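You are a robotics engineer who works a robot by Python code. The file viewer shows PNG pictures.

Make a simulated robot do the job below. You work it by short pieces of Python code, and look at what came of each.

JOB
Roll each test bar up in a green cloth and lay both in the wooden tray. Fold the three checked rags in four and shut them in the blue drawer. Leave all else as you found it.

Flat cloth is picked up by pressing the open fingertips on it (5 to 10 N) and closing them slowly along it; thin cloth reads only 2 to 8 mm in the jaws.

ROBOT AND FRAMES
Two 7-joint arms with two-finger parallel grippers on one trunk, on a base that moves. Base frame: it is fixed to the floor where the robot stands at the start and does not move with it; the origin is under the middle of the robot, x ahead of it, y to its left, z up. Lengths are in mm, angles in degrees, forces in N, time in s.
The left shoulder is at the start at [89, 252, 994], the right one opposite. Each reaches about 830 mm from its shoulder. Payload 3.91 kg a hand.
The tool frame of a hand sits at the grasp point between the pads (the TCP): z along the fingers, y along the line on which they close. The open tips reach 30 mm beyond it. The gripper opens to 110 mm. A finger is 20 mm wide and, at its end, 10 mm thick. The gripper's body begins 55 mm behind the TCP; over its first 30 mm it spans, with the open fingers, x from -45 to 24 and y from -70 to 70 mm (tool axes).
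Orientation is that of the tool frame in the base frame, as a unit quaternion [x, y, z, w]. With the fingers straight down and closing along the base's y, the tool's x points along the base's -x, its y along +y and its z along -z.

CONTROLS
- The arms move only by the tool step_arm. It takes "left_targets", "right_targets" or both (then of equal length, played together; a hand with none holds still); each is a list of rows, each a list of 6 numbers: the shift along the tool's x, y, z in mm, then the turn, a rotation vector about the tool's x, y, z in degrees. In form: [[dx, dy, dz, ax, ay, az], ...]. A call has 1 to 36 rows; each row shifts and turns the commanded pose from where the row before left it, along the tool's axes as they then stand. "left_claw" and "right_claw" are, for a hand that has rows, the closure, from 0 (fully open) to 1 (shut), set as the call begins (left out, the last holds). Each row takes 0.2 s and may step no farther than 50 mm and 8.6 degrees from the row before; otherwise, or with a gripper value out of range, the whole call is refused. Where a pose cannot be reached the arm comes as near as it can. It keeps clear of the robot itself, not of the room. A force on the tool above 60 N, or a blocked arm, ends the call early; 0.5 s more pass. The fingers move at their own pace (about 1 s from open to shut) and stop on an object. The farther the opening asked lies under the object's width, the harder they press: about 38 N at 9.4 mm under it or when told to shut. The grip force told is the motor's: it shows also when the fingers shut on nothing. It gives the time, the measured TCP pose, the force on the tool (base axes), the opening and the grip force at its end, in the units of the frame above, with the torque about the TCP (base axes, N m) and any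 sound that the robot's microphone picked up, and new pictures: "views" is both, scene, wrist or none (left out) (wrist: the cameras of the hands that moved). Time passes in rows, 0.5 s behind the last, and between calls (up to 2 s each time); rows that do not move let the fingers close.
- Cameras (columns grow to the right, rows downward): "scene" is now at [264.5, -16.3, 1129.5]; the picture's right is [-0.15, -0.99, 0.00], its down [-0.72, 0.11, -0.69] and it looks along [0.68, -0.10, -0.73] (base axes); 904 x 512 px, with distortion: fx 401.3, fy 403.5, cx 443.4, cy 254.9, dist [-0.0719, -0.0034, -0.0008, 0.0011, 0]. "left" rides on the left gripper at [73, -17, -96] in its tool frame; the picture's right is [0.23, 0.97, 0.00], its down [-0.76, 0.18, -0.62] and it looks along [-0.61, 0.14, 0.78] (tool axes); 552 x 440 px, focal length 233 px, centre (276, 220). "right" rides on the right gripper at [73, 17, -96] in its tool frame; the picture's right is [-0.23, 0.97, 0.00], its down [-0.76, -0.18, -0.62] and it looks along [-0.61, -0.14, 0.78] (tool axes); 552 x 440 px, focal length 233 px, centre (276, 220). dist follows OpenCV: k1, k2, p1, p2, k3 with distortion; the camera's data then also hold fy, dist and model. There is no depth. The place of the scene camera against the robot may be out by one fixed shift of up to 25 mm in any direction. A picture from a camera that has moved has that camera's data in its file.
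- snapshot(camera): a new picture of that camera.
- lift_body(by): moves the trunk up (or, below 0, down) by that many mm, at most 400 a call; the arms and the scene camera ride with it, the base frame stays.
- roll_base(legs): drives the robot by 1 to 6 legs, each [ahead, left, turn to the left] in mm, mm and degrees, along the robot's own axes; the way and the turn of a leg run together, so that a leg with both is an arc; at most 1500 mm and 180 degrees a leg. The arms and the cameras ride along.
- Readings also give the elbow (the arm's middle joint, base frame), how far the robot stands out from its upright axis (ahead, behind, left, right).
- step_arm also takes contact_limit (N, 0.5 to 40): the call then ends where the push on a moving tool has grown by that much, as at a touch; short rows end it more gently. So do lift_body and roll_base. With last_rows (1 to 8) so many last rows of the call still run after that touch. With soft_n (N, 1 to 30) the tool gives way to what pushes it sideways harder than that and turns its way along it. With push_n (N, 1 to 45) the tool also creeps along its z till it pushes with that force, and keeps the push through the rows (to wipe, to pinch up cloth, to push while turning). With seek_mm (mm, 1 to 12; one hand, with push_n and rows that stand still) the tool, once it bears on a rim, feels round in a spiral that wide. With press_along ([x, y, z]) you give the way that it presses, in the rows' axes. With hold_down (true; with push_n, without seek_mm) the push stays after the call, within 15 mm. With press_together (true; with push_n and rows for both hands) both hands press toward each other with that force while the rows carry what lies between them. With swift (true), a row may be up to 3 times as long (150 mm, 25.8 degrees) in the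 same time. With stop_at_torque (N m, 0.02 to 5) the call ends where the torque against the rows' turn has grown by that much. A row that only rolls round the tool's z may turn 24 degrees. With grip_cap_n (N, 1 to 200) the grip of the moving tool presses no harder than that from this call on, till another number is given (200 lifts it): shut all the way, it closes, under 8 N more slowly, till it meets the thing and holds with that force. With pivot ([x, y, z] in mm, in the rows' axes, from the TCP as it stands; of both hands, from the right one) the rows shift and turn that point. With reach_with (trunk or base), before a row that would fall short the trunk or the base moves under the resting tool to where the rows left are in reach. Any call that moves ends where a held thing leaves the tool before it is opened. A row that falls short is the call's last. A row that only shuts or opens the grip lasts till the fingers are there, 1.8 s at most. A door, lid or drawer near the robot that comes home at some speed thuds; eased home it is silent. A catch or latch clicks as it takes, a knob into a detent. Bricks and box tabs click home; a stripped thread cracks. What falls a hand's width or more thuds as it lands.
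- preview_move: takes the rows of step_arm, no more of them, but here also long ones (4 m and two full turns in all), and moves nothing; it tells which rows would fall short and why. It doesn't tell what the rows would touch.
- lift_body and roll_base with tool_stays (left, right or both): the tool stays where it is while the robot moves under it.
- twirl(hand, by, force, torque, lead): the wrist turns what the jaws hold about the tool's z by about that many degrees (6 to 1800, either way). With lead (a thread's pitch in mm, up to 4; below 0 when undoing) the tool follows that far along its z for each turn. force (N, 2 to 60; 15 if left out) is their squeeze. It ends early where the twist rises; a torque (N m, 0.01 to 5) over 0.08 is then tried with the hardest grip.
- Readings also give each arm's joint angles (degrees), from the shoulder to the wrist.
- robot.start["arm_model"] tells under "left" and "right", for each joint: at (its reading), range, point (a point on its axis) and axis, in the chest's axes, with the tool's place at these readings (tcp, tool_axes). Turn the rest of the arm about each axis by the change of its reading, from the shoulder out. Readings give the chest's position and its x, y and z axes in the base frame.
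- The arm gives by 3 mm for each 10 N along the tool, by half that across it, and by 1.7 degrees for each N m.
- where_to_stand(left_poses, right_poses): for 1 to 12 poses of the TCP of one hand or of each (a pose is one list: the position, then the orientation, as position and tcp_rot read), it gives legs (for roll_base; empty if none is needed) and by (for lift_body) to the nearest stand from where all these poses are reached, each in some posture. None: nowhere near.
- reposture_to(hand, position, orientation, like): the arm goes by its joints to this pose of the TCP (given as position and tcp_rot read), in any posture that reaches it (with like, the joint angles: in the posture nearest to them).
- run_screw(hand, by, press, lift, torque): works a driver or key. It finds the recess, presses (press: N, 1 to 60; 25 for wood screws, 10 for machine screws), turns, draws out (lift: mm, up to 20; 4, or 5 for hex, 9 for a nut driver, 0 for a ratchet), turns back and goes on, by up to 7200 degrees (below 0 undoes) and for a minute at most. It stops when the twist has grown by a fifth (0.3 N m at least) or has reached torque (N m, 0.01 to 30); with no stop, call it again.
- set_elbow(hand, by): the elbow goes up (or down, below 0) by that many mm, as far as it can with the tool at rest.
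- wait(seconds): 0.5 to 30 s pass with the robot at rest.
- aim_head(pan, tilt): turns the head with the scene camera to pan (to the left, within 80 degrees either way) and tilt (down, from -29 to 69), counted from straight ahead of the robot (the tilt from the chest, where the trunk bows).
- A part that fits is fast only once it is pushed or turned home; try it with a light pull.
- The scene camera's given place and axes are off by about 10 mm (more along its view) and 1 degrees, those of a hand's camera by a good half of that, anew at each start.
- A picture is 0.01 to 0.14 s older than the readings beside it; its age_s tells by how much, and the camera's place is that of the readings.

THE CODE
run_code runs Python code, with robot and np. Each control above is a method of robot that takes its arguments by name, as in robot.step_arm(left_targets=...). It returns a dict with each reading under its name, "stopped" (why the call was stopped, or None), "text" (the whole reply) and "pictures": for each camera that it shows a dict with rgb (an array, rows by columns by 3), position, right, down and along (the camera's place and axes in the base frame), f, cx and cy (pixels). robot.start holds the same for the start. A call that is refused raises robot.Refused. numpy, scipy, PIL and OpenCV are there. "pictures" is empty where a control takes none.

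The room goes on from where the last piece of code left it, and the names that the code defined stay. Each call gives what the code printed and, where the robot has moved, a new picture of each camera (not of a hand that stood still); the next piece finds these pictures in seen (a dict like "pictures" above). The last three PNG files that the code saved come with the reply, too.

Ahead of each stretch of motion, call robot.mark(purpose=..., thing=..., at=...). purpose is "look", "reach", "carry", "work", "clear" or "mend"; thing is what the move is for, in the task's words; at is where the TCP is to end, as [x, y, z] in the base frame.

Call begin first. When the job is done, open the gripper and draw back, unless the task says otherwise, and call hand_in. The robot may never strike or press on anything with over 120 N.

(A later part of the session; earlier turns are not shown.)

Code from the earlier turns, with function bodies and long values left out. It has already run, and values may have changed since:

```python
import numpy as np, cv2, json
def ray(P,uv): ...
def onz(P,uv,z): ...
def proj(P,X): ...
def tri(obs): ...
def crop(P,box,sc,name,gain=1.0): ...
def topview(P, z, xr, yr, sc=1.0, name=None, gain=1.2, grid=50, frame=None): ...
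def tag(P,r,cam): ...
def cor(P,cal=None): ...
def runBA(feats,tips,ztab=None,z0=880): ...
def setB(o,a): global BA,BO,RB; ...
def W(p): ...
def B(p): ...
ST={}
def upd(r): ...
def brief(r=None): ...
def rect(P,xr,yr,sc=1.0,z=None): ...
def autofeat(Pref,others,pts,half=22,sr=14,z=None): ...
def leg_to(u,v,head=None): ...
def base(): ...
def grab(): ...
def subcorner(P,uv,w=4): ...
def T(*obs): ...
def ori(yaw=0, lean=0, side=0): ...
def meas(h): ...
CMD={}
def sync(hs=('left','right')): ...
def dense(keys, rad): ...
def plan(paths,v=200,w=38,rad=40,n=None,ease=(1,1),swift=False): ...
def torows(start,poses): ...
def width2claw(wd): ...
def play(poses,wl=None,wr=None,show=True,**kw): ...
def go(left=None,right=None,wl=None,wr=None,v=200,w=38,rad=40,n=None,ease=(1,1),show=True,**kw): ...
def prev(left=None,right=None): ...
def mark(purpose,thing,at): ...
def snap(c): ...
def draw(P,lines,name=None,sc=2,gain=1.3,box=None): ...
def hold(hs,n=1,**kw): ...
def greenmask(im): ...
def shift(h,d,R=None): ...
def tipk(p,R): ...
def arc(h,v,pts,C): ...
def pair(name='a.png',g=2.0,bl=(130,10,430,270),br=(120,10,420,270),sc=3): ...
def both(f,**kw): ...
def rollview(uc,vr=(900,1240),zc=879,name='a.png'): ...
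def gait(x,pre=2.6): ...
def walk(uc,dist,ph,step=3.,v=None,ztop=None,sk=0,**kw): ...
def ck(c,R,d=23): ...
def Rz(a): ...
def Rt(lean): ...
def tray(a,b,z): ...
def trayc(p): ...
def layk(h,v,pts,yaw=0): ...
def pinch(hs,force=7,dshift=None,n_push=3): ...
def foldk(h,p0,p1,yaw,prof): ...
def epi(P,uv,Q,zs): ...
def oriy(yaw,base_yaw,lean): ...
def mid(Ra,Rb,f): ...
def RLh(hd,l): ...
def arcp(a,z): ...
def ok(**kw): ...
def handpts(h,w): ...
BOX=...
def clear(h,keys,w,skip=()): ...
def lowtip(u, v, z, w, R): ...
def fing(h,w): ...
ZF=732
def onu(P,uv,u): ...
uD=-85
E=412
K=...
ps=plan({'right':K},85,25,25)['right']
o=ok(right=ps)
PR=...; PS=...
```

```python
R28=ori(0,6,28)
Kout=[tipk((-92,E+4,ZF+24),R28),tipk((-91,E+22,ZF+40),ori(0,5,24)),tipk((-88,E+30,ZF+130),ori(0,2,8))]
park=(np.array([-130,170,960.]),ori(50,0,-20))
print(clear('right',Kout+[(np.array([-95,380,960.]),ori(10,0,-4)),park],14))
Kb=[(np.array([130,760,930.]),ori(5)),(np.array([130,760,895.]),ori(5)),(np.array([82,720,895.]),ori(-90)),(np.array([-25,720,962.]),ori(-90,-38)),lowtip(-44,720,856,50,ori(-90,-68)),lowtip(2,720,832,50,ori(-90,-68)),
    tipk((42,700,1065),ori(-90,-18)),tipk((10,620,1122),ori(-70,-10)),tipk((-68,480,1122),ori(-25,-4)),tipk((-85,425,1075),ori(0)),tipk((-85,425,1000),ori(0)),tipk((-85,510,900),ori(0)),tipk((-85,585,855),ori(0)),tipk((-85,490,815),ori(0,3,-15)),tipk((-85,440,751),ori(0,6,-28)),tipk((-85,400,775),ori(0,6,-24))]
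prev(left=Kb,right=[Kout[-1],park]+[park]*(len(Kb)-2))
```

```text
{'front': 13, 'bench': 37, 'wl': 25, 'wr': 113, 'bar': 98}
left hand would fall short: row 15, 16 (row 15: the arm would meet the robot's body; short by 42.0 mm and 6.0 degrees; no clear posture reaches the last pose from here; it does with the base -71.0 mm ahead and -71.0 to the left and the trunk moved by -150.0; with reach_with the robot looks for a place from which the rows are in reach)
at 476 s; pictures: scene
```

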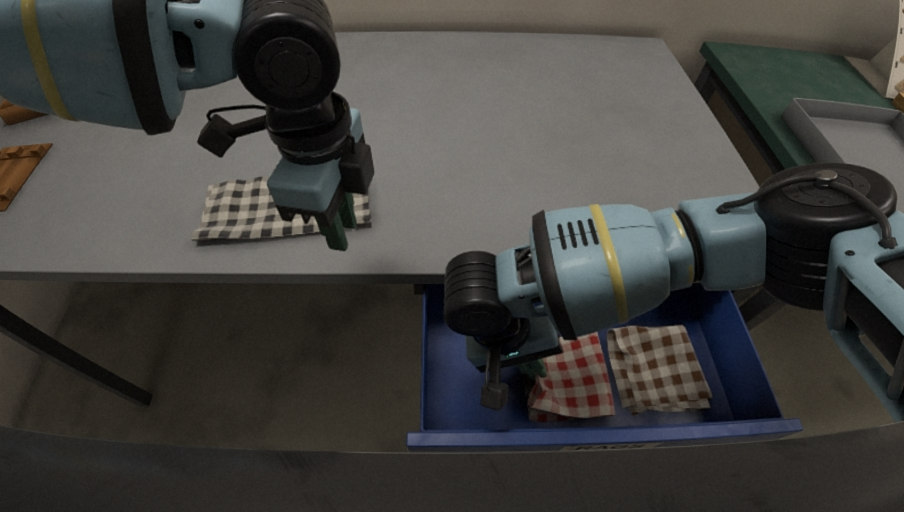

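```python
for s,l in ((-6,6),(-10,8),(-14,10),(-18,10)):
    Kt=Kb[:13]+[tipk((-88,490,818),ori(0,l/2,s*.6)),tipk((-90,443,751),ori(0,l,s)),tipk((-90,420,770),ori(0,l,s*.7)),tipk((-90,420,900),ori(0,l/2,0))]
    print(s,l,ok(left=Kt,right=[Kout[-1],park]+[park]*(len(Kt)-2)))
    c0=CMD['left'];CMD['left']=Kt[12];print(clear('left',Kt[13:],20));CMD['left']=c0
```

```text
-6 6 (True, 'every row is in reach')
{'front': 44, 'bench': 39, 'wl': 12, 'wr': 238, 'bar': 100}
-10 8 (True, 'every row is in reach')
{'front': 44, 'bench': 35, 'wl': 12, 'wr': 233, 'bar': 100}
-14 10 (True, 'every row is in reach')
{'front': 45, 'bench': 31, 'wl': 13, 'wr': 229, 'bar': 99}
-18 10 (True, 'every row is in reach')
{'front': 40, 'bench': 31, 'wl': 13, 'wr': 221, 'bar': 99}
at 476 s; pictures: scene
```

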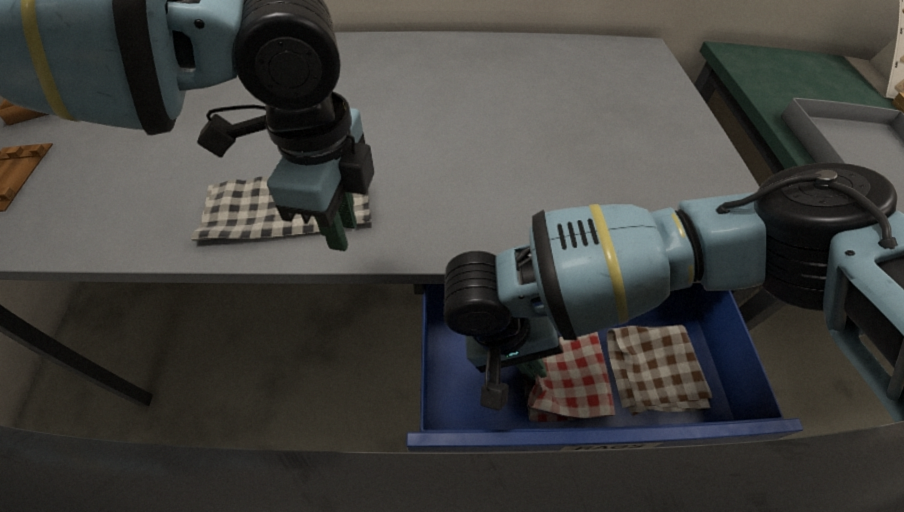

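```python
mark('clear','red checked rag',park[0])
hold(['right'],1,wr=14,show=False)
p1=plan({'right':Kout},120,30,20,ease=(1,0))['right'];c0=CMD['right'];CMD['right']=Kout[-1]
p2=plan({'right':[(np.array([-92,400,960.]),ori(8,0,-2)),park]},220,35,40,ease=(0,1))['right'];CMD['right']=c0
print(ok(right=p1+p2))
r=play({'right':p1+p2})
PS=snap('scene');PL=snap('left')
crop(PS,(490,290,740,440),4.4,'s.png',1.7)
crop(PS,(180,160,390,260),5,'a.png',1.5)
crop(PL,(360,0,552,180),5,'l.png',1.0)
```

```text
TEXT ["right joints allow a turn about the tool's z of: [90.0, -260.0]"]
(True, 'every row is in reach')
t=480.2 stop=None
 left B=[ -6.8 648.1 990.2] z=[  -0.    0. -100.] y=[ 98. -18.  -0.] F=[-0.8  0.3  0. ] w=21.8 g=0.1 q=[ 125.   30. -110.  108.   98.  -74.  -25.]
 right B=[-129.3  168.9  960.5] z=[ -1.  34. -94.] y=[-77.  60.  22.] F=[ 0.1 -0.1  0.1] w=13.7 g=0.0 q=[ 97.  92. -88. 128. 100. -70. -17.]
  err right [ 0.7 -1.1  0.5] 0.5 rows 17
  TEXT ["right joints allow a turn about the tool's z of: [180.0, -150.0]"]
at 480 s; pictures: scene, right, s.png, a.png, l.png
```

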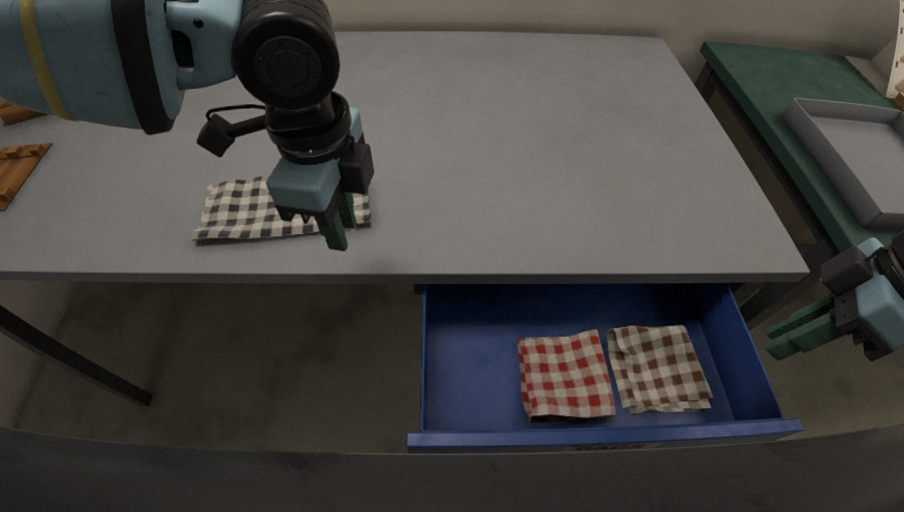

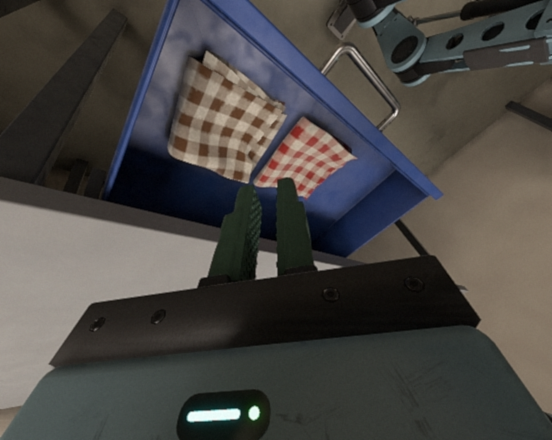

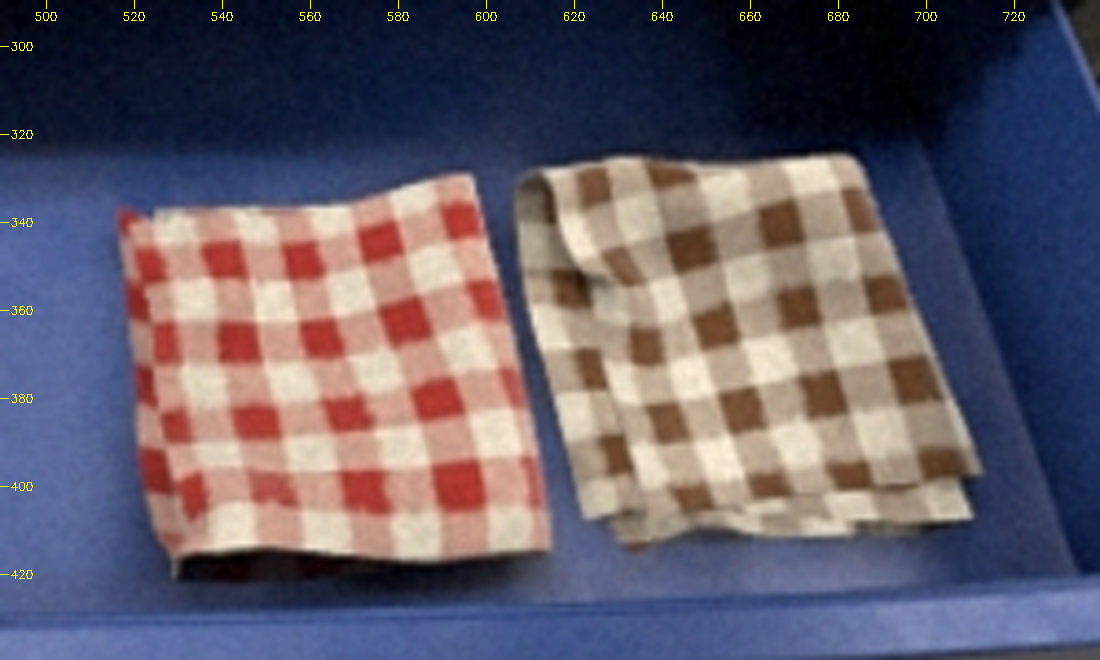

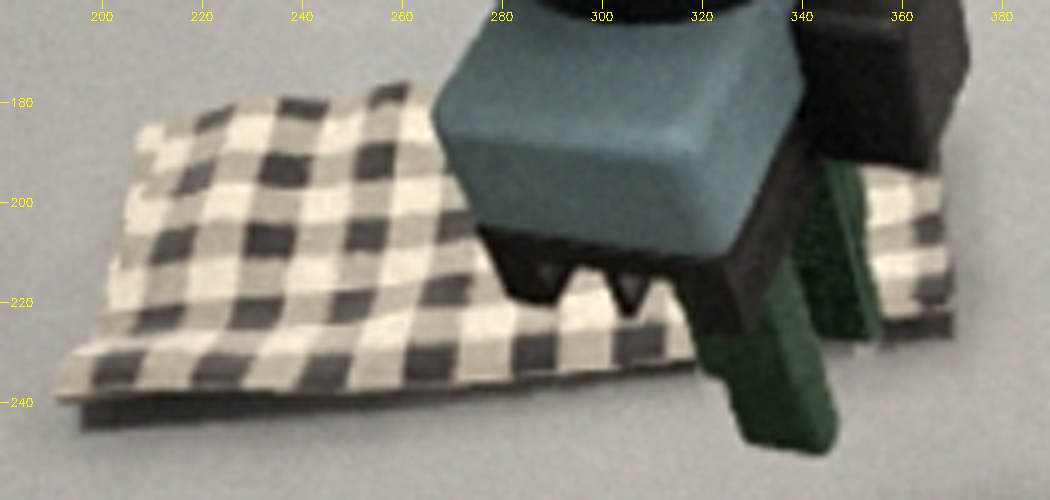

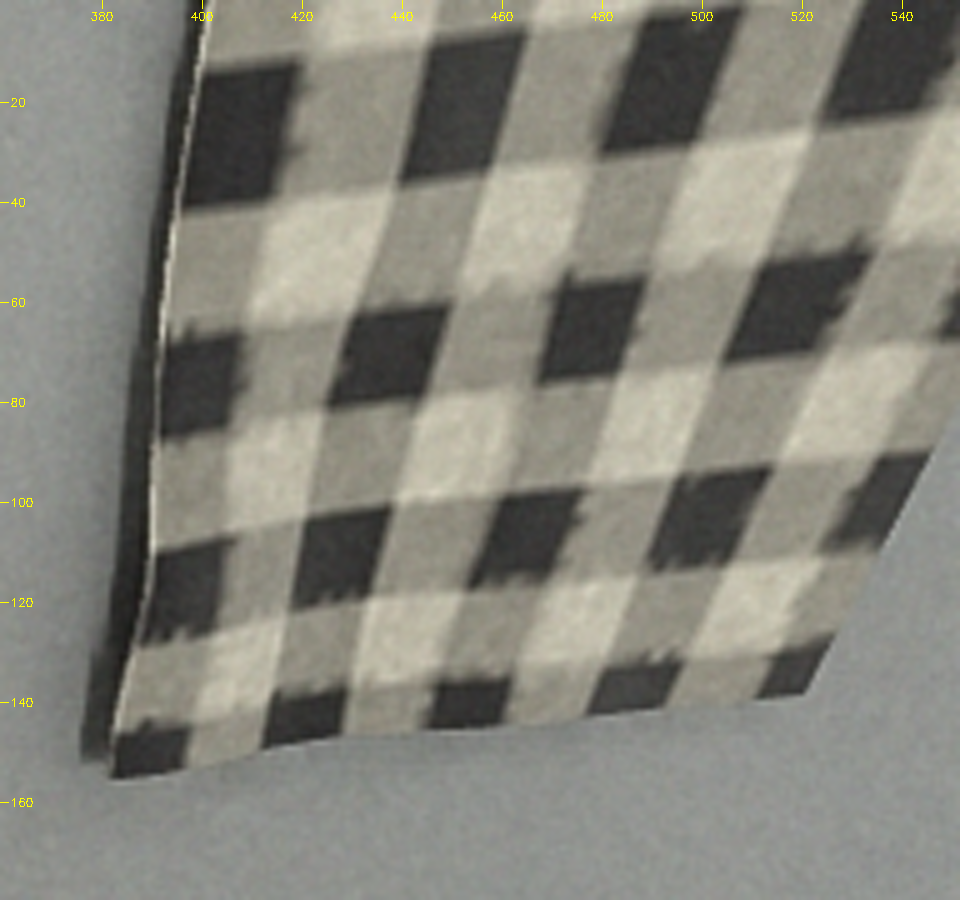

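```python
print(ST["left joints allow a turn about the tool's z of"])
y0=-172.4
kA=[(np.array([70,750,965.]),ori(-145)),(np.array([124,801,930.]),ori(y0))]
k0=(np.array([124,801,896.5]),ori(y0))
kk=[(np.array([124,796,895.]),ori(y0+25)),(np.array([120,785,895.]),ori(y0+55)),(np.array([104,768,895.]),ori(y0+78)),(np.array([84,760,895.]),ori(-89))]
rest=[(np.array([-25,760,962.]),ori(-90,-38)),lowtip(-44,760,856,50,ori(-90,-68)),lowtip(2,760,832,50,ori(-90,-68)),tipk((25,760,985),ori(-90,-32)),
    tipk((42,740,1065),ori(-90,-18)),tipk((10,640,1122),ori(-70,-10)),tipk((-68,480,1122),ori(-25,-4)),tipk((-85,435,1075),ori(0)),tipk((-85,435,1000),ori(0)),tipk((-85,562,887),ori(0)),tipk((-88,490,818),ori(0,5,-10)),tipk((-90,443,751),ori(0,10,-16))]
o=ok(left=kA+[k0]+kk+rest);print(o)
if o[0]:
    mark('reach','black checked rag',kA[-1][0])
    r=go(left=kA,wl=99,v=200,w=40)
    PL=snap('left');PS=snap('scene')
    topview(cor(PL),870,(10,250),(620,950),3,'l.png',grid=20,frame=W,gain=1.1)
    topview(cor(PS),870,(10,250),(620,950),3,'s.png',grid=20,frame=W,gain=1.4)
```

```text
[140.0, -200.0]
(True, 'every row is in reach')
t=482.7 stop=None
 left B=[124.4 800.9 929.3] z=[  -0.   -0. -100.] y=[ 13. -99.   0.] F=[-1.  -0.1  0.1] w=99.5 g=0.1 q=[ 114.   37. -110.   77.   97.  -74. -134.]
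 right B=[-129.1  169.3  960.5] z=[ -1.  34. -94.] y=[-76.  61.  22.] F=[0.1 0.1 0.1] w=13.7 g=0.1 q=[ 97.  92. -89. 128. 100. -70. -17.]
  err left [ 0.4 -0.1 -0.7] 0.3 rows 11
  TEXT ["left joints allow a turn about the tool's z of: [30.0, -310.0]"]
at 483 s; pictures: scene, left, l.png, s.png
```

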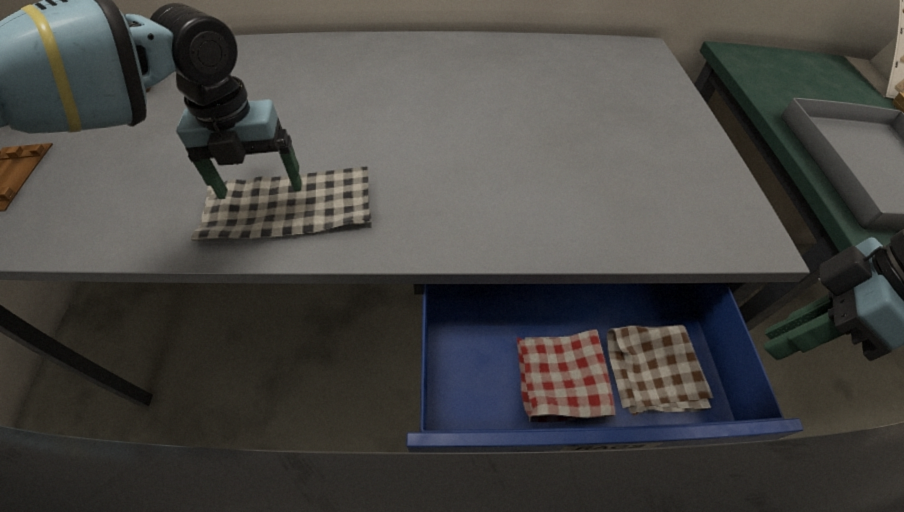

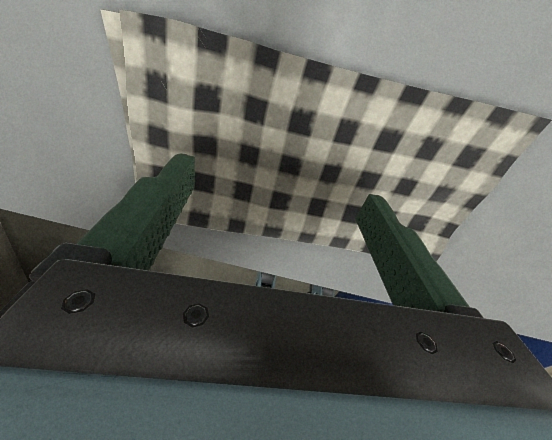

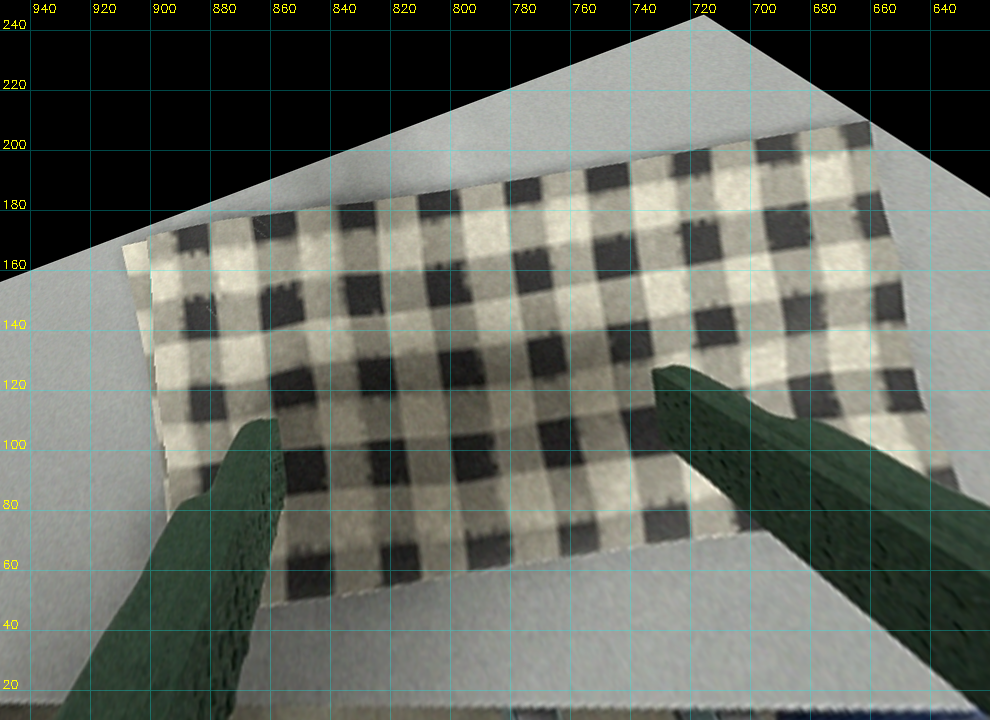

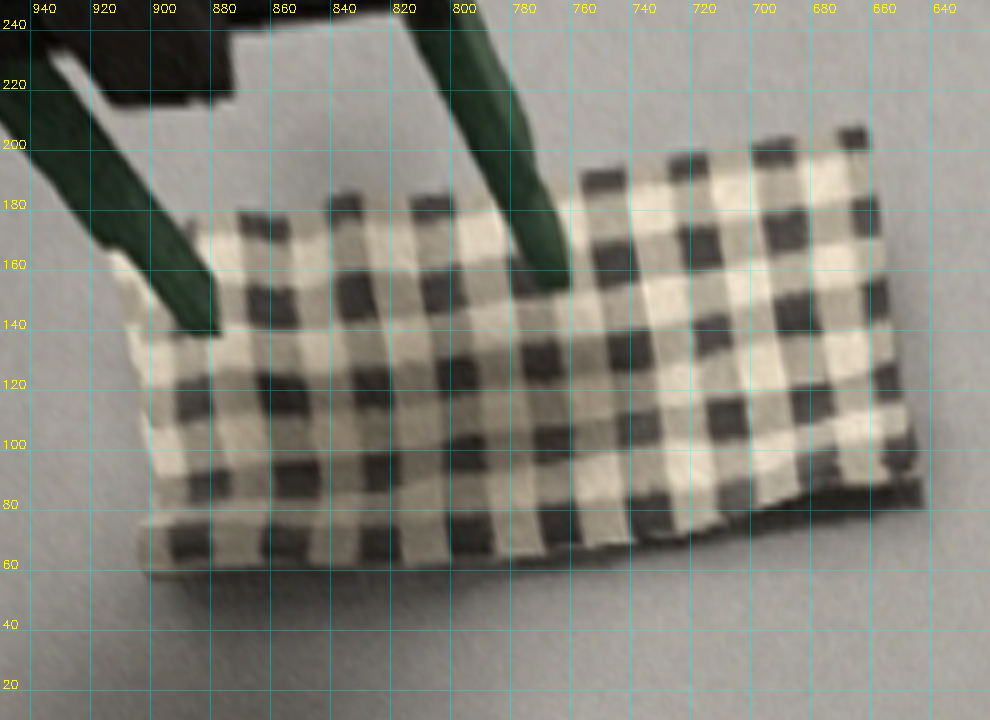

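```python
k0=(np.array([122.5,801,896.5]),ori(y0))
mark('reach','black checked rag',k0[0])
go(left=[k0],v=70,show=False)
mark('work','black checked rag',[82,760,895])
hold(['left'],2,push_n=4,show=False)
z=CMD['left'][0][2];print(z)
kk=[(np.array([123,797,z]),ori(y0+25)),(np.array([120,787,z]),ori(y0+55)),(np.array([104,770,z]),ori(y0+78)),(np.array([82,762,z]),ori(-89.5))]
r=play({'left':plan({'left':kk},80,32,20)['left']},push_n=4)
PL=snap('left');PS=snap('scene')
topview(cor(PS),866,(-60,280),(600,950),3,'s.png',grid=20,frame=W,gain=1.4)
topview(cor(PL),864,(-50,70),(680,850),6,'l.png',grid=10,frame=W,gain=1.1)
```

```text
TEXT ["left joints allow a turn about the tool's z of: [30.0, -310.0]"]
  TEXT ["left joints allow a turn about the tool's z of: [30.0, -310.0]"]
895.8
t=488.5 stop=None
 left B=[ 82.5 761.9 895.4] z=[   0.   -0. -100.] y=[100.   1.   0.] F=[0.5 0.4 4.1] w=99.5 g=0.1 q=[ 109.   38. -107.   88.   89.  -72.  -39.]
 right B=[-129.3  169.2  960.6] z=[ -1.  34. -94.] y=[-76.  61.  22.] F=[0.1 0.2 0.1] w=13.7 g=0.2 q=[ 97.  92. -89. 128. 100. -70. -17.]
  err left [0. 0. 0.] 0.0 rows 16
  TEXT ["left joints allow a turn about the tool's z of: [130.0, -210.0]"]
at 488 s; pictures: scene, left, s.png, l.png
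```

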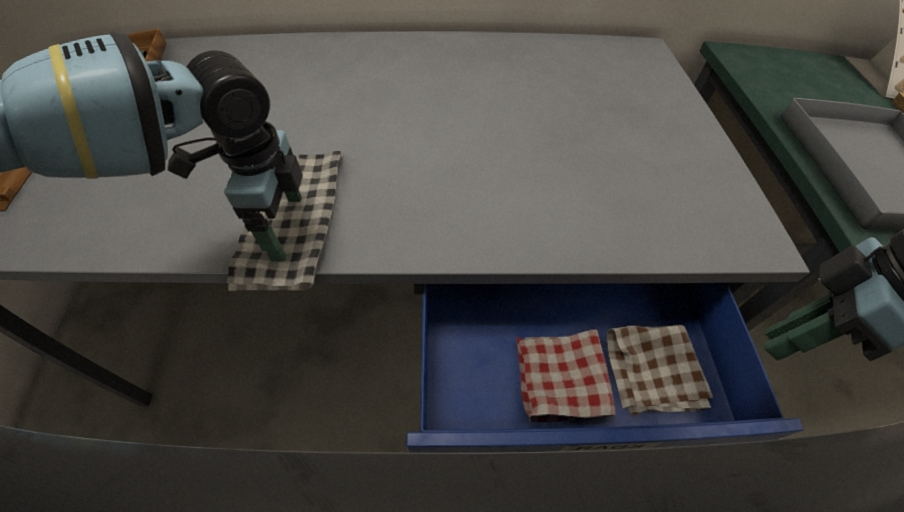

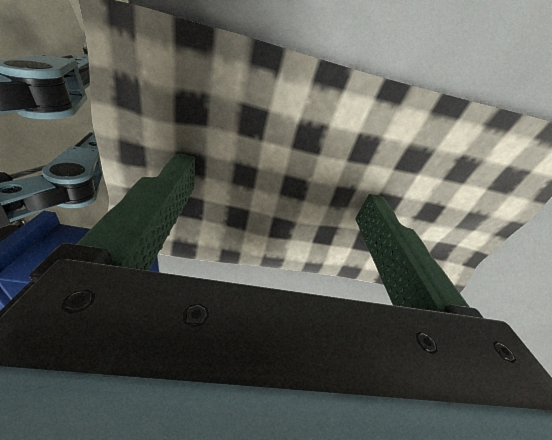

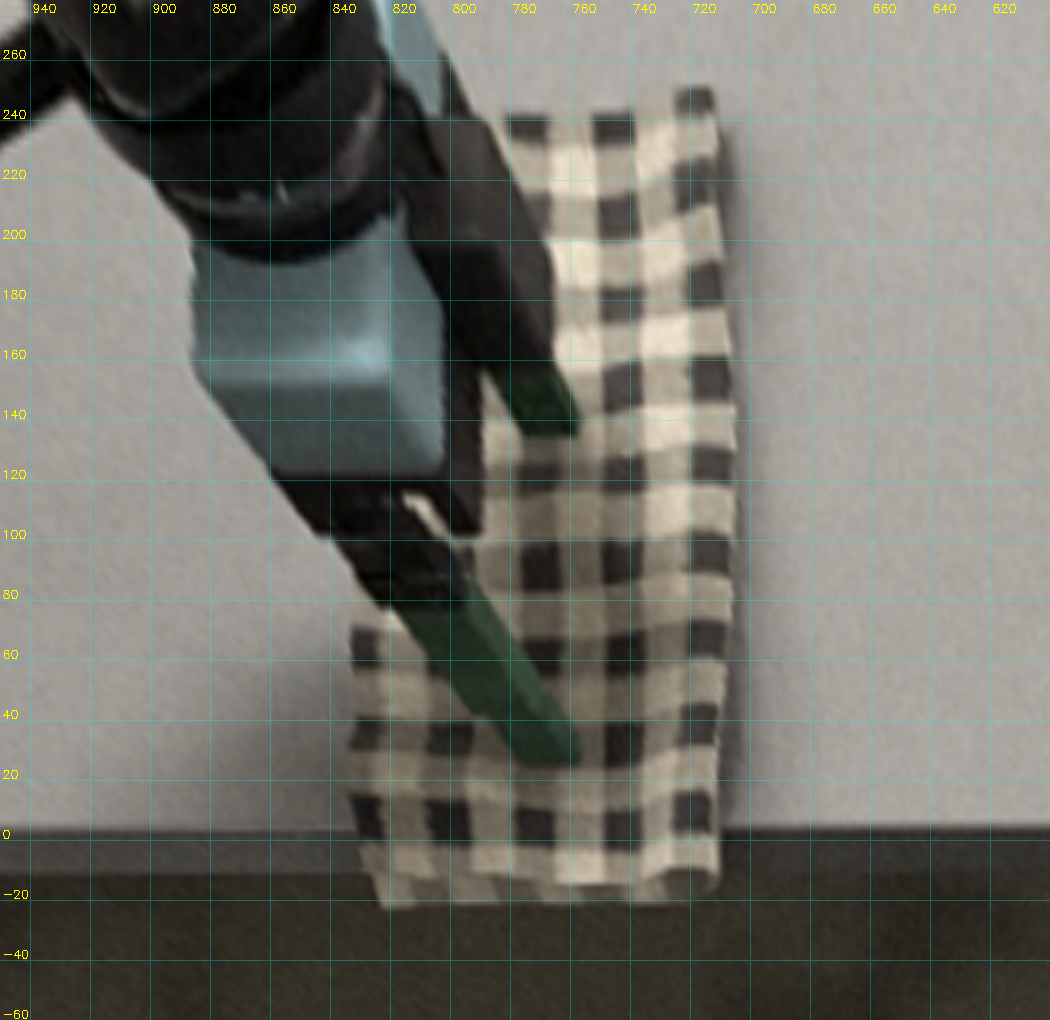

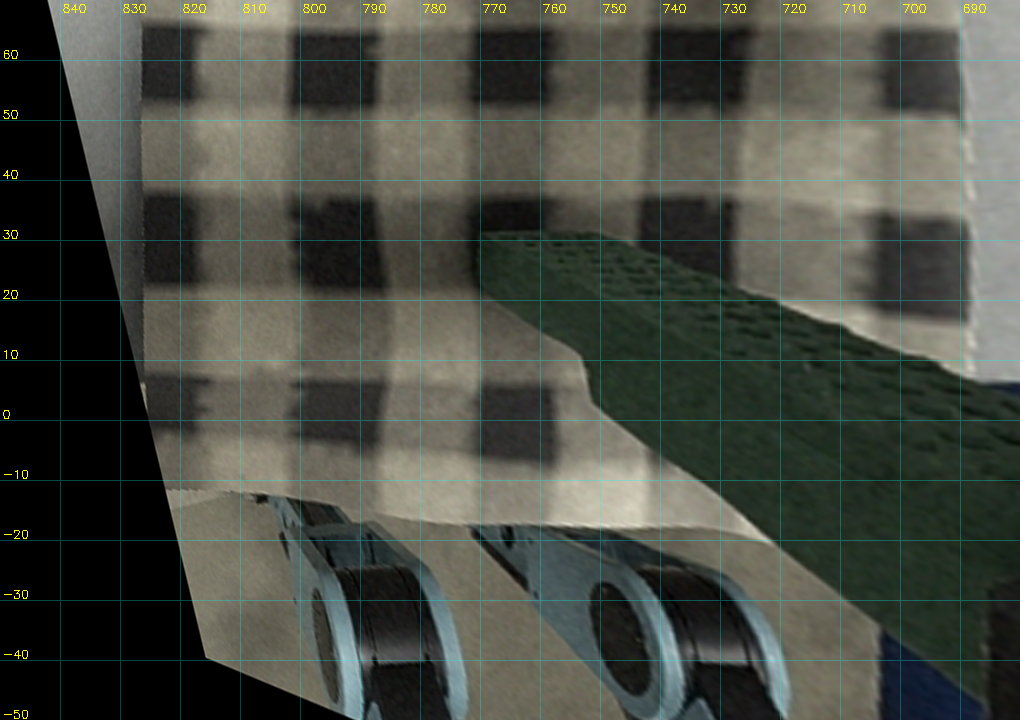

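```python
vB=763;Rg=ori(-90,-68);wG=50
BOX['cloth']=([-22,695,848],[250,830,880])
K=[(np.array([76,762,936.]),ori(-90,-3)),(np.array([-25,763,962.]),ori(-90,-38)),lowtip(-44,vB,853,wG,Rg)]
c0=CMD['left'];CMD['left']=(np.array([76,762,925.]),ori(-90));print(clear('left',K,wG));CMD['left']=c0
print(ok(left=K))
mark('work','black checked rag',[79,762,895])
play({'left':[shift('left',[-3,0,0])]},push_n=4,show=False)
ps=plan({'left':K},180,40,30)['left'];o=ok(left=ps);print(len(ps),o)
if o[0]:
    mark('reach','black checked rag',K[-1][0])
    play({'left':ps[:2]},show=False)
    r=play({'left':ps[2:]},wl=wG)
    PL=snap('left');PS=snap('scene')
    L=[[(6,600,862.5),(6,1000,862.5)],[(6,600,835),(6,1000,835)]]
    draw(PL,fing('left',wG)+L,'l.png',sc=3,box=(130,20,430,300))
    crop(PS,(215,250,335,305),9,'s.png',1.4)
```

```text
{'front': 140, 'bench': 37, 'wl': 154, 'wr': 608, 'bar': 325, 'cloth': 14}
(True, 'every row is in reach')
  TEXT ["left joints allow a turn about the tool's z of: [130.0, -210.0]"]
11 (True, 'every row is in reach')
  TEXT ["left joints allow a turn about the tool's z of: [130.0, -200.0]"]
t=492.1 stop=None
 left B=[-63.3 763.7 886.2] z=[ 93.  -0. -38.] y=[38. -0. 93.] F=[-1.2 -0.5 -0.4] w=49.6 g=0.1 q=[  86.   55. -124.  137.  -29.  -88.   22.]
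 right B=[-129.4  169.7  961. ] z=[ -1.  34. -94.] y=[-76.  61.  22.] F=[0.3 0.1 0.2] w=13.7 g=0.2 q=[ 97.  92. -88. 128. 100. -70. -17.]
  err left [-0.9  0.7 -1.2] 0.3 rows 9
  TEXT ["left joints allow a turn about the tool's z of: [210.0, -260.0]"]
at 492 s; pictures: scene, left, l.png, s.png
```

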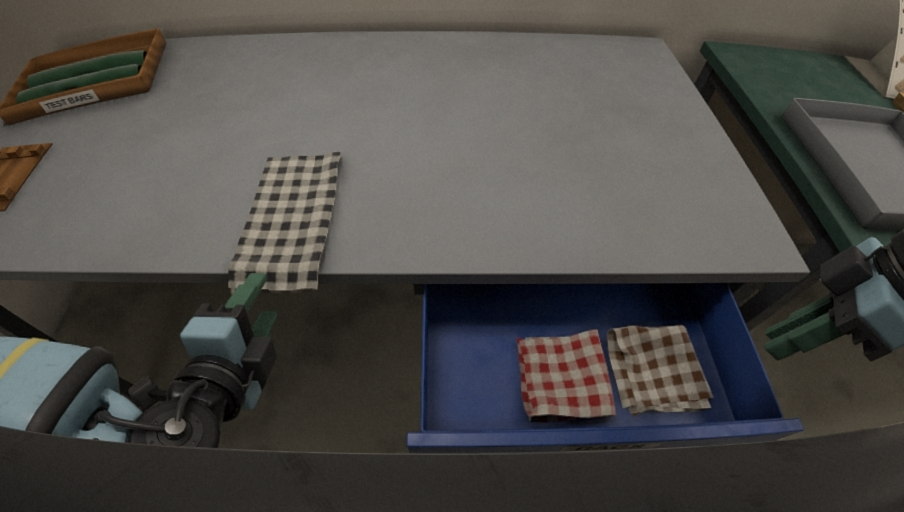

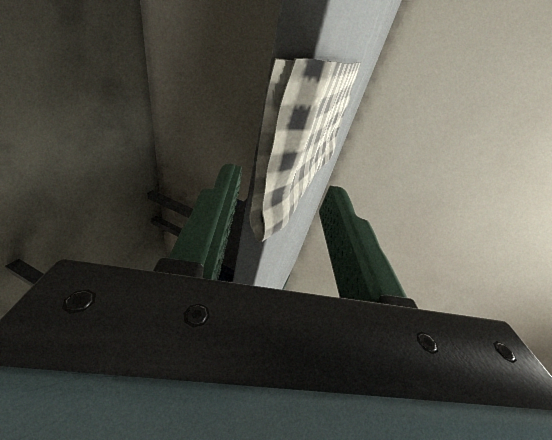

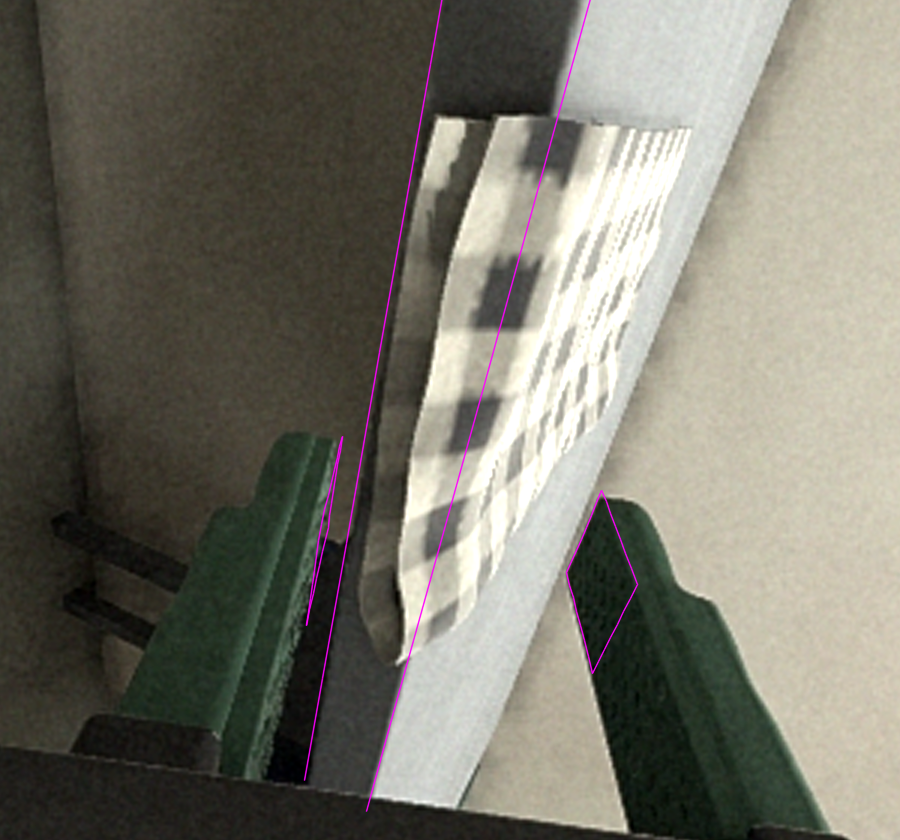

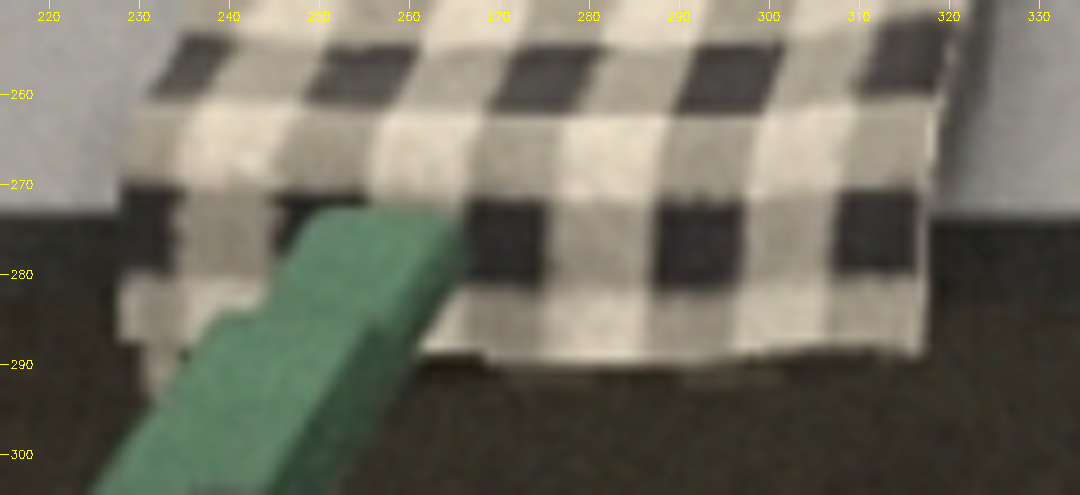

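```python
print(B(cor(PL)['position']))
for n,uv in [('low',(274.5,59)),('low',(260,130)),('low',(256,160)),('low',(253,190)),('top',(273,140)),('top',(267,170)),('edge',(319,40)),('edge',(259,265))]:
    print(n,uv,[np.round(onu(PL,uv,u)) for u in (-22,-18,-14,-10,6)])
print(T((PL,(274.5,59)),(PS,(231.5,294.5))),T((PL,(295,59)),(PS,(227.5,287))),T((PL,(262.5,241)),(PS,(317,289))))
for uv in[(275,292),(295,292),(280,290)]: print([np.round(onu(PS,uv,u)) for u in (-20,-16,-12,-8)])
```

```text
[-152.5  831.1  900.3]
low (274.5, 59) [array([-22., 822., 849.]), array([-18., 822., 847.]), array([-14., 822., 846.]), array([-10., 822., 844.]), array([  6., 820., 838.])]
low (260, 130) [array([-22., 787., 848.]), array([-18., 785., 846.]), array([-14., 784., 845.]), array([-10., 783., 843.]), array([  6., 777., 837.])]
low (256, 160) [array([-22., 768., 849.]), array([-18., 766., 848.]), array([-14., 764., 846.]), array([-10., 762., 844.]), array([  6., 754., 838.])]
low (253, 190) [array([-22., 746., 851.]), array([-18., 743., 849.]), array([-14., 741., 848.]), array([-10., 738., 846.]), array([  6., 728., 840.])]
top (273, 140) [array([-22., 784., 857.]), array([-18., 782., 856.]), array([-14., 781., 855.]), array([-10., 780., 853.]), array([  6., 774., 848.])]
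top (267, 170) [array([-22., 764., 858.]), array([-18., 762., 856.]), array([-14., 760., 855.]), array([-10., 758., 854.]), array([  6., 750., 849.])]
edge (319, 40) [array([-22., 834., 868.]), array([-18., 834., 867.]), array([-14., 834., 866.]), array([-10., 835., 865.]), array([  6., 835., 861.])]
edge (259, 265) [array([-22., 678., 869.]), array([-18., 673., 868.]), array([-14., 669., 867.]), array([-10., 664., 866.]), array([  6., 645., 863.])]
(array([-20.8, 823.6, 849.7]), [array([ 2.9, -2.5]), array([1.1, 0.7])]) (array([-14.8, 826.4, 858.7]), [array([ 4.1, -3.6]), array([1.7, 0.9])]) (array([-19.7, 703.3, 866.3]), [array([ 0., -0.]), array([0., 0.])])
[array([-20., 762., 858.]), array([-16., 765., 851.]), array([-12., 769., 844.]), array([ -8., 772., 837.])]
[array([-20., 735., 859.]), array([-16., 738., 852.]), array([-12., 740., 845.]), array([ -8., 743., 838.])]
[array([-20., 753., 863.]), array([-16., 757., 857.]), array([-12., 760., 850.]), array([ -8., 763., 843.])]
at 492 s; pictures: none, as the robot has not moved
```

```python
K=[lowtip(-30,vB,843,wG,Rg),lowtip(4.5,vB,829.5,wG,Rg)]
K2=[lowtip(2.5,vB,836,wG,Rg),lowtip(-1.5,vB,849,wG,Rg)]
p1=plan({'left':K},60,30,10)['left'];c0=CMD['left'];CMD['left']=K[-1]
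p2=plan({'left':K2},40,30,3)['left'];CMD['left']=c0
print(ok(left=p1+p2),clear('left',K+K2,wG))
mark('reach','black checked rag',K2[-1][0])
r=play({'left':p1+p2})
PL=snap('left');PS=snap('scene')
draw(PL,fing('left',wG),'l.png',sc=4,box=(170,40,410,290))
crop(PS,(215,240,335,305),9,'s.png',1.4)
```

```text
(True, 'every row is in reach') {'front': 140, 'bench': 3, 'wl': 153, 'wr': 605, 'bar': 324, 'cloth': 0}
t=494.7 stop=None
 left B=[-20.6 763.2 881.9] z=[ 92.  -0. -38.] y=[38. -1. 92.] F=[-1.2 -0.5 -0.5] w=49.6 g=0.1 q=[  89.   53. -121.  131.  -24.  -82.   23.]
 right B=[-129.3  169.6  961. ] z=[ -1.  34. -94.] y=[-76.  61.  22.] F=[0.3 0.  0.3] w=13.7 g=0.1 q=[ 97.  92. -88. 128. 100. -70. -17.]
  err left [-0.6  0.2 -1.5] 0.6 rows 12
  TEXT ["left joints allow a turn about the tool's z of: [210.0, -260.0]"]
at 495 s; pictures: scene, left, l.png, s.png
```

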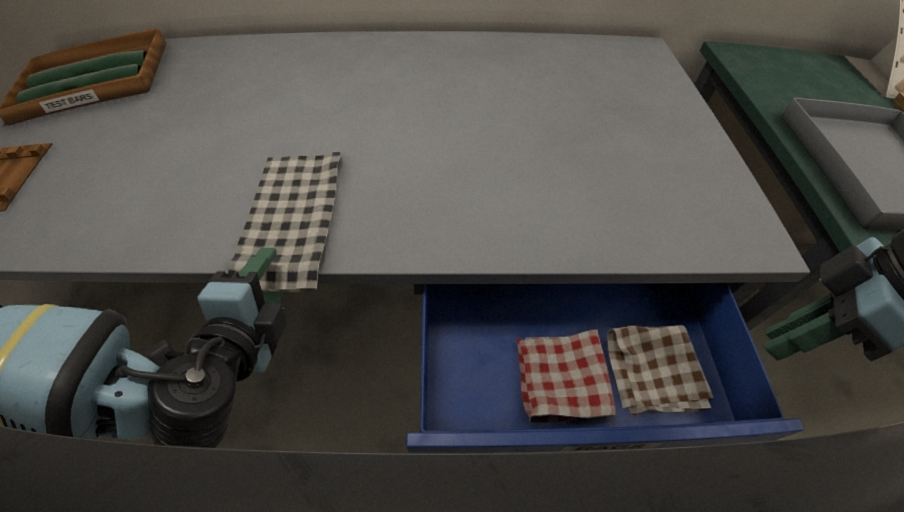

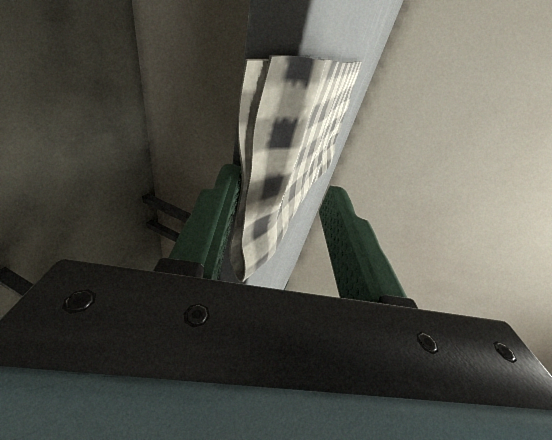

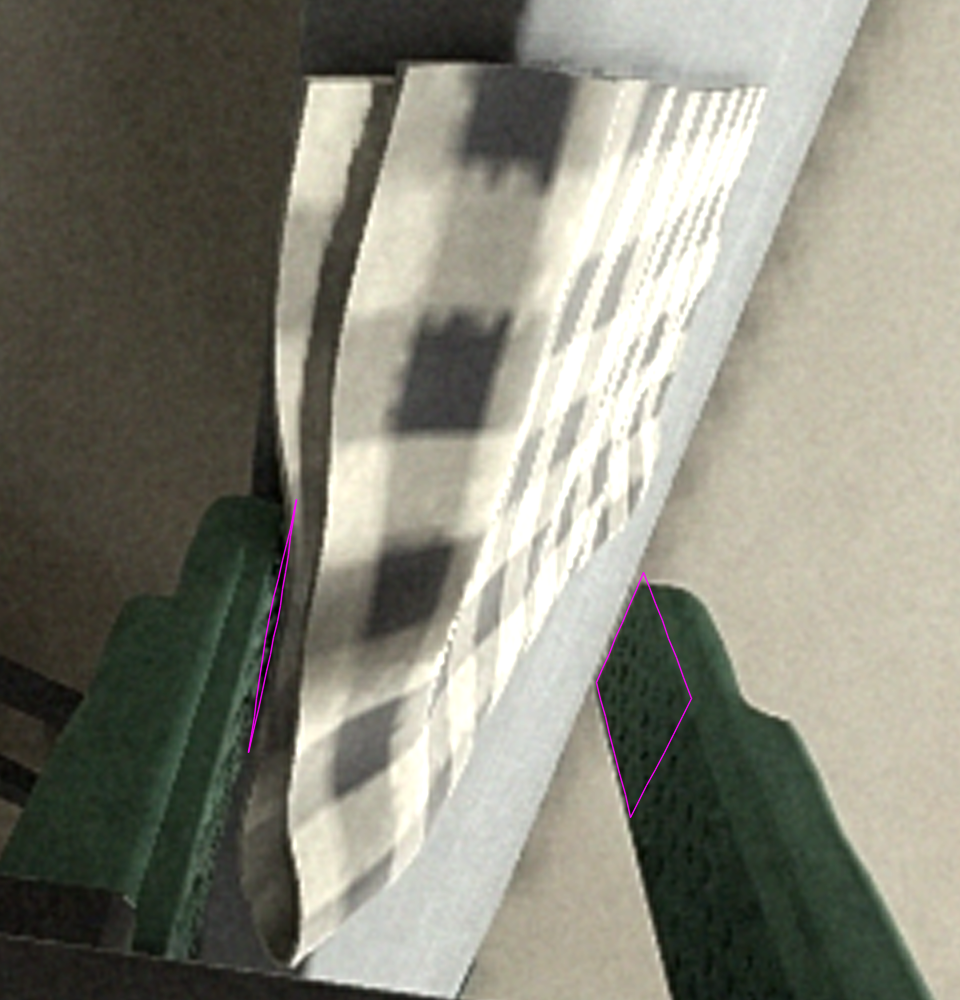

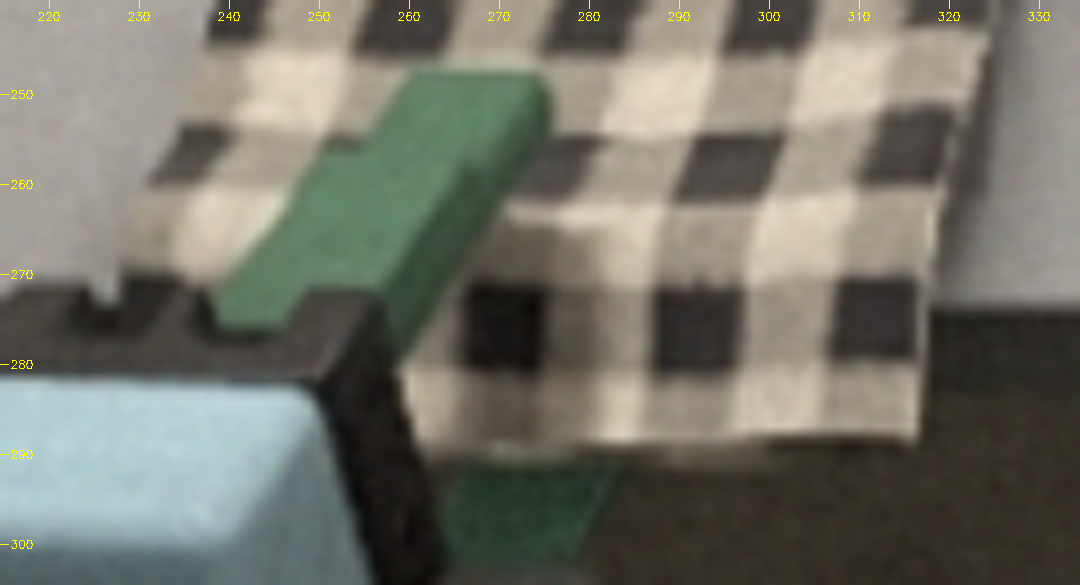

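```python
k=lowtip(0,vB,863.5,3,Rg);print(k[0])
mark('reach','black checked rag',k[0])
ps=plan({'left':[k]},n=2,ease=(0,0))['left']+[k]*3
r=play({'left':ps},wl=0,grip_cap_n=200)
PL=snap('left');PS=snap('scene')
crop(PL,(170,40,410,290),4,'l.png',1.1)
del BOX['cloth']
topview(cor(PS),735,(-200,20),(100,580),2.2,'s.png',grid=20,frame=W,gain=1.7)
uD=-87
K=[tipk((3,vB,897),ori(-90,-58)),tipk((25,vB,985),ori(-90,-32)),tipk((42,vB-8,1065),ori(-90,-18)),tipk((25,725,1124),ori(-82,-12)),tipk((-35,600,1130),ori(-50,-7)),tipk((-80,490,1115),ori(-12,-2)),tipk((uD,450,1070),ori(0,0)),tipk((uD,442,1025),ori(0,0))]
ps=plan({'left':K},140,35,30)['left'];print(len(ps),ok(left=ps))
```

```text
[-27.3 763.  876.1]
t=495.8 stop=None
 left B=[-26.3 763.1 877.8] z=[ 93.  -0. -37.] y=[37. -0. 93.] F=[ 0.4 -0.2  5.5] w=2.6 g=38.2 q=[  87.   53. -122.  131.  -26.  -83.   24.]
 right B=[-129.4  169.4  960.7] z=[ -1.  34. -94.] y=[-76.  60.  23.] F=[0.3 0.  0.2] w=13.7 g=0.0 q=[ 97.  92. -88. 128. 100. -70. -17.]
  err left [0.9 0.1 1.7] 0.3 rows 5
  TEXT ["left joints allow a turn about the tool's z of: [210.0, -260.0]"]
27 (True, 'every row is in reach')
at 496 s; pictures: scene, left, l.png, s.png
```

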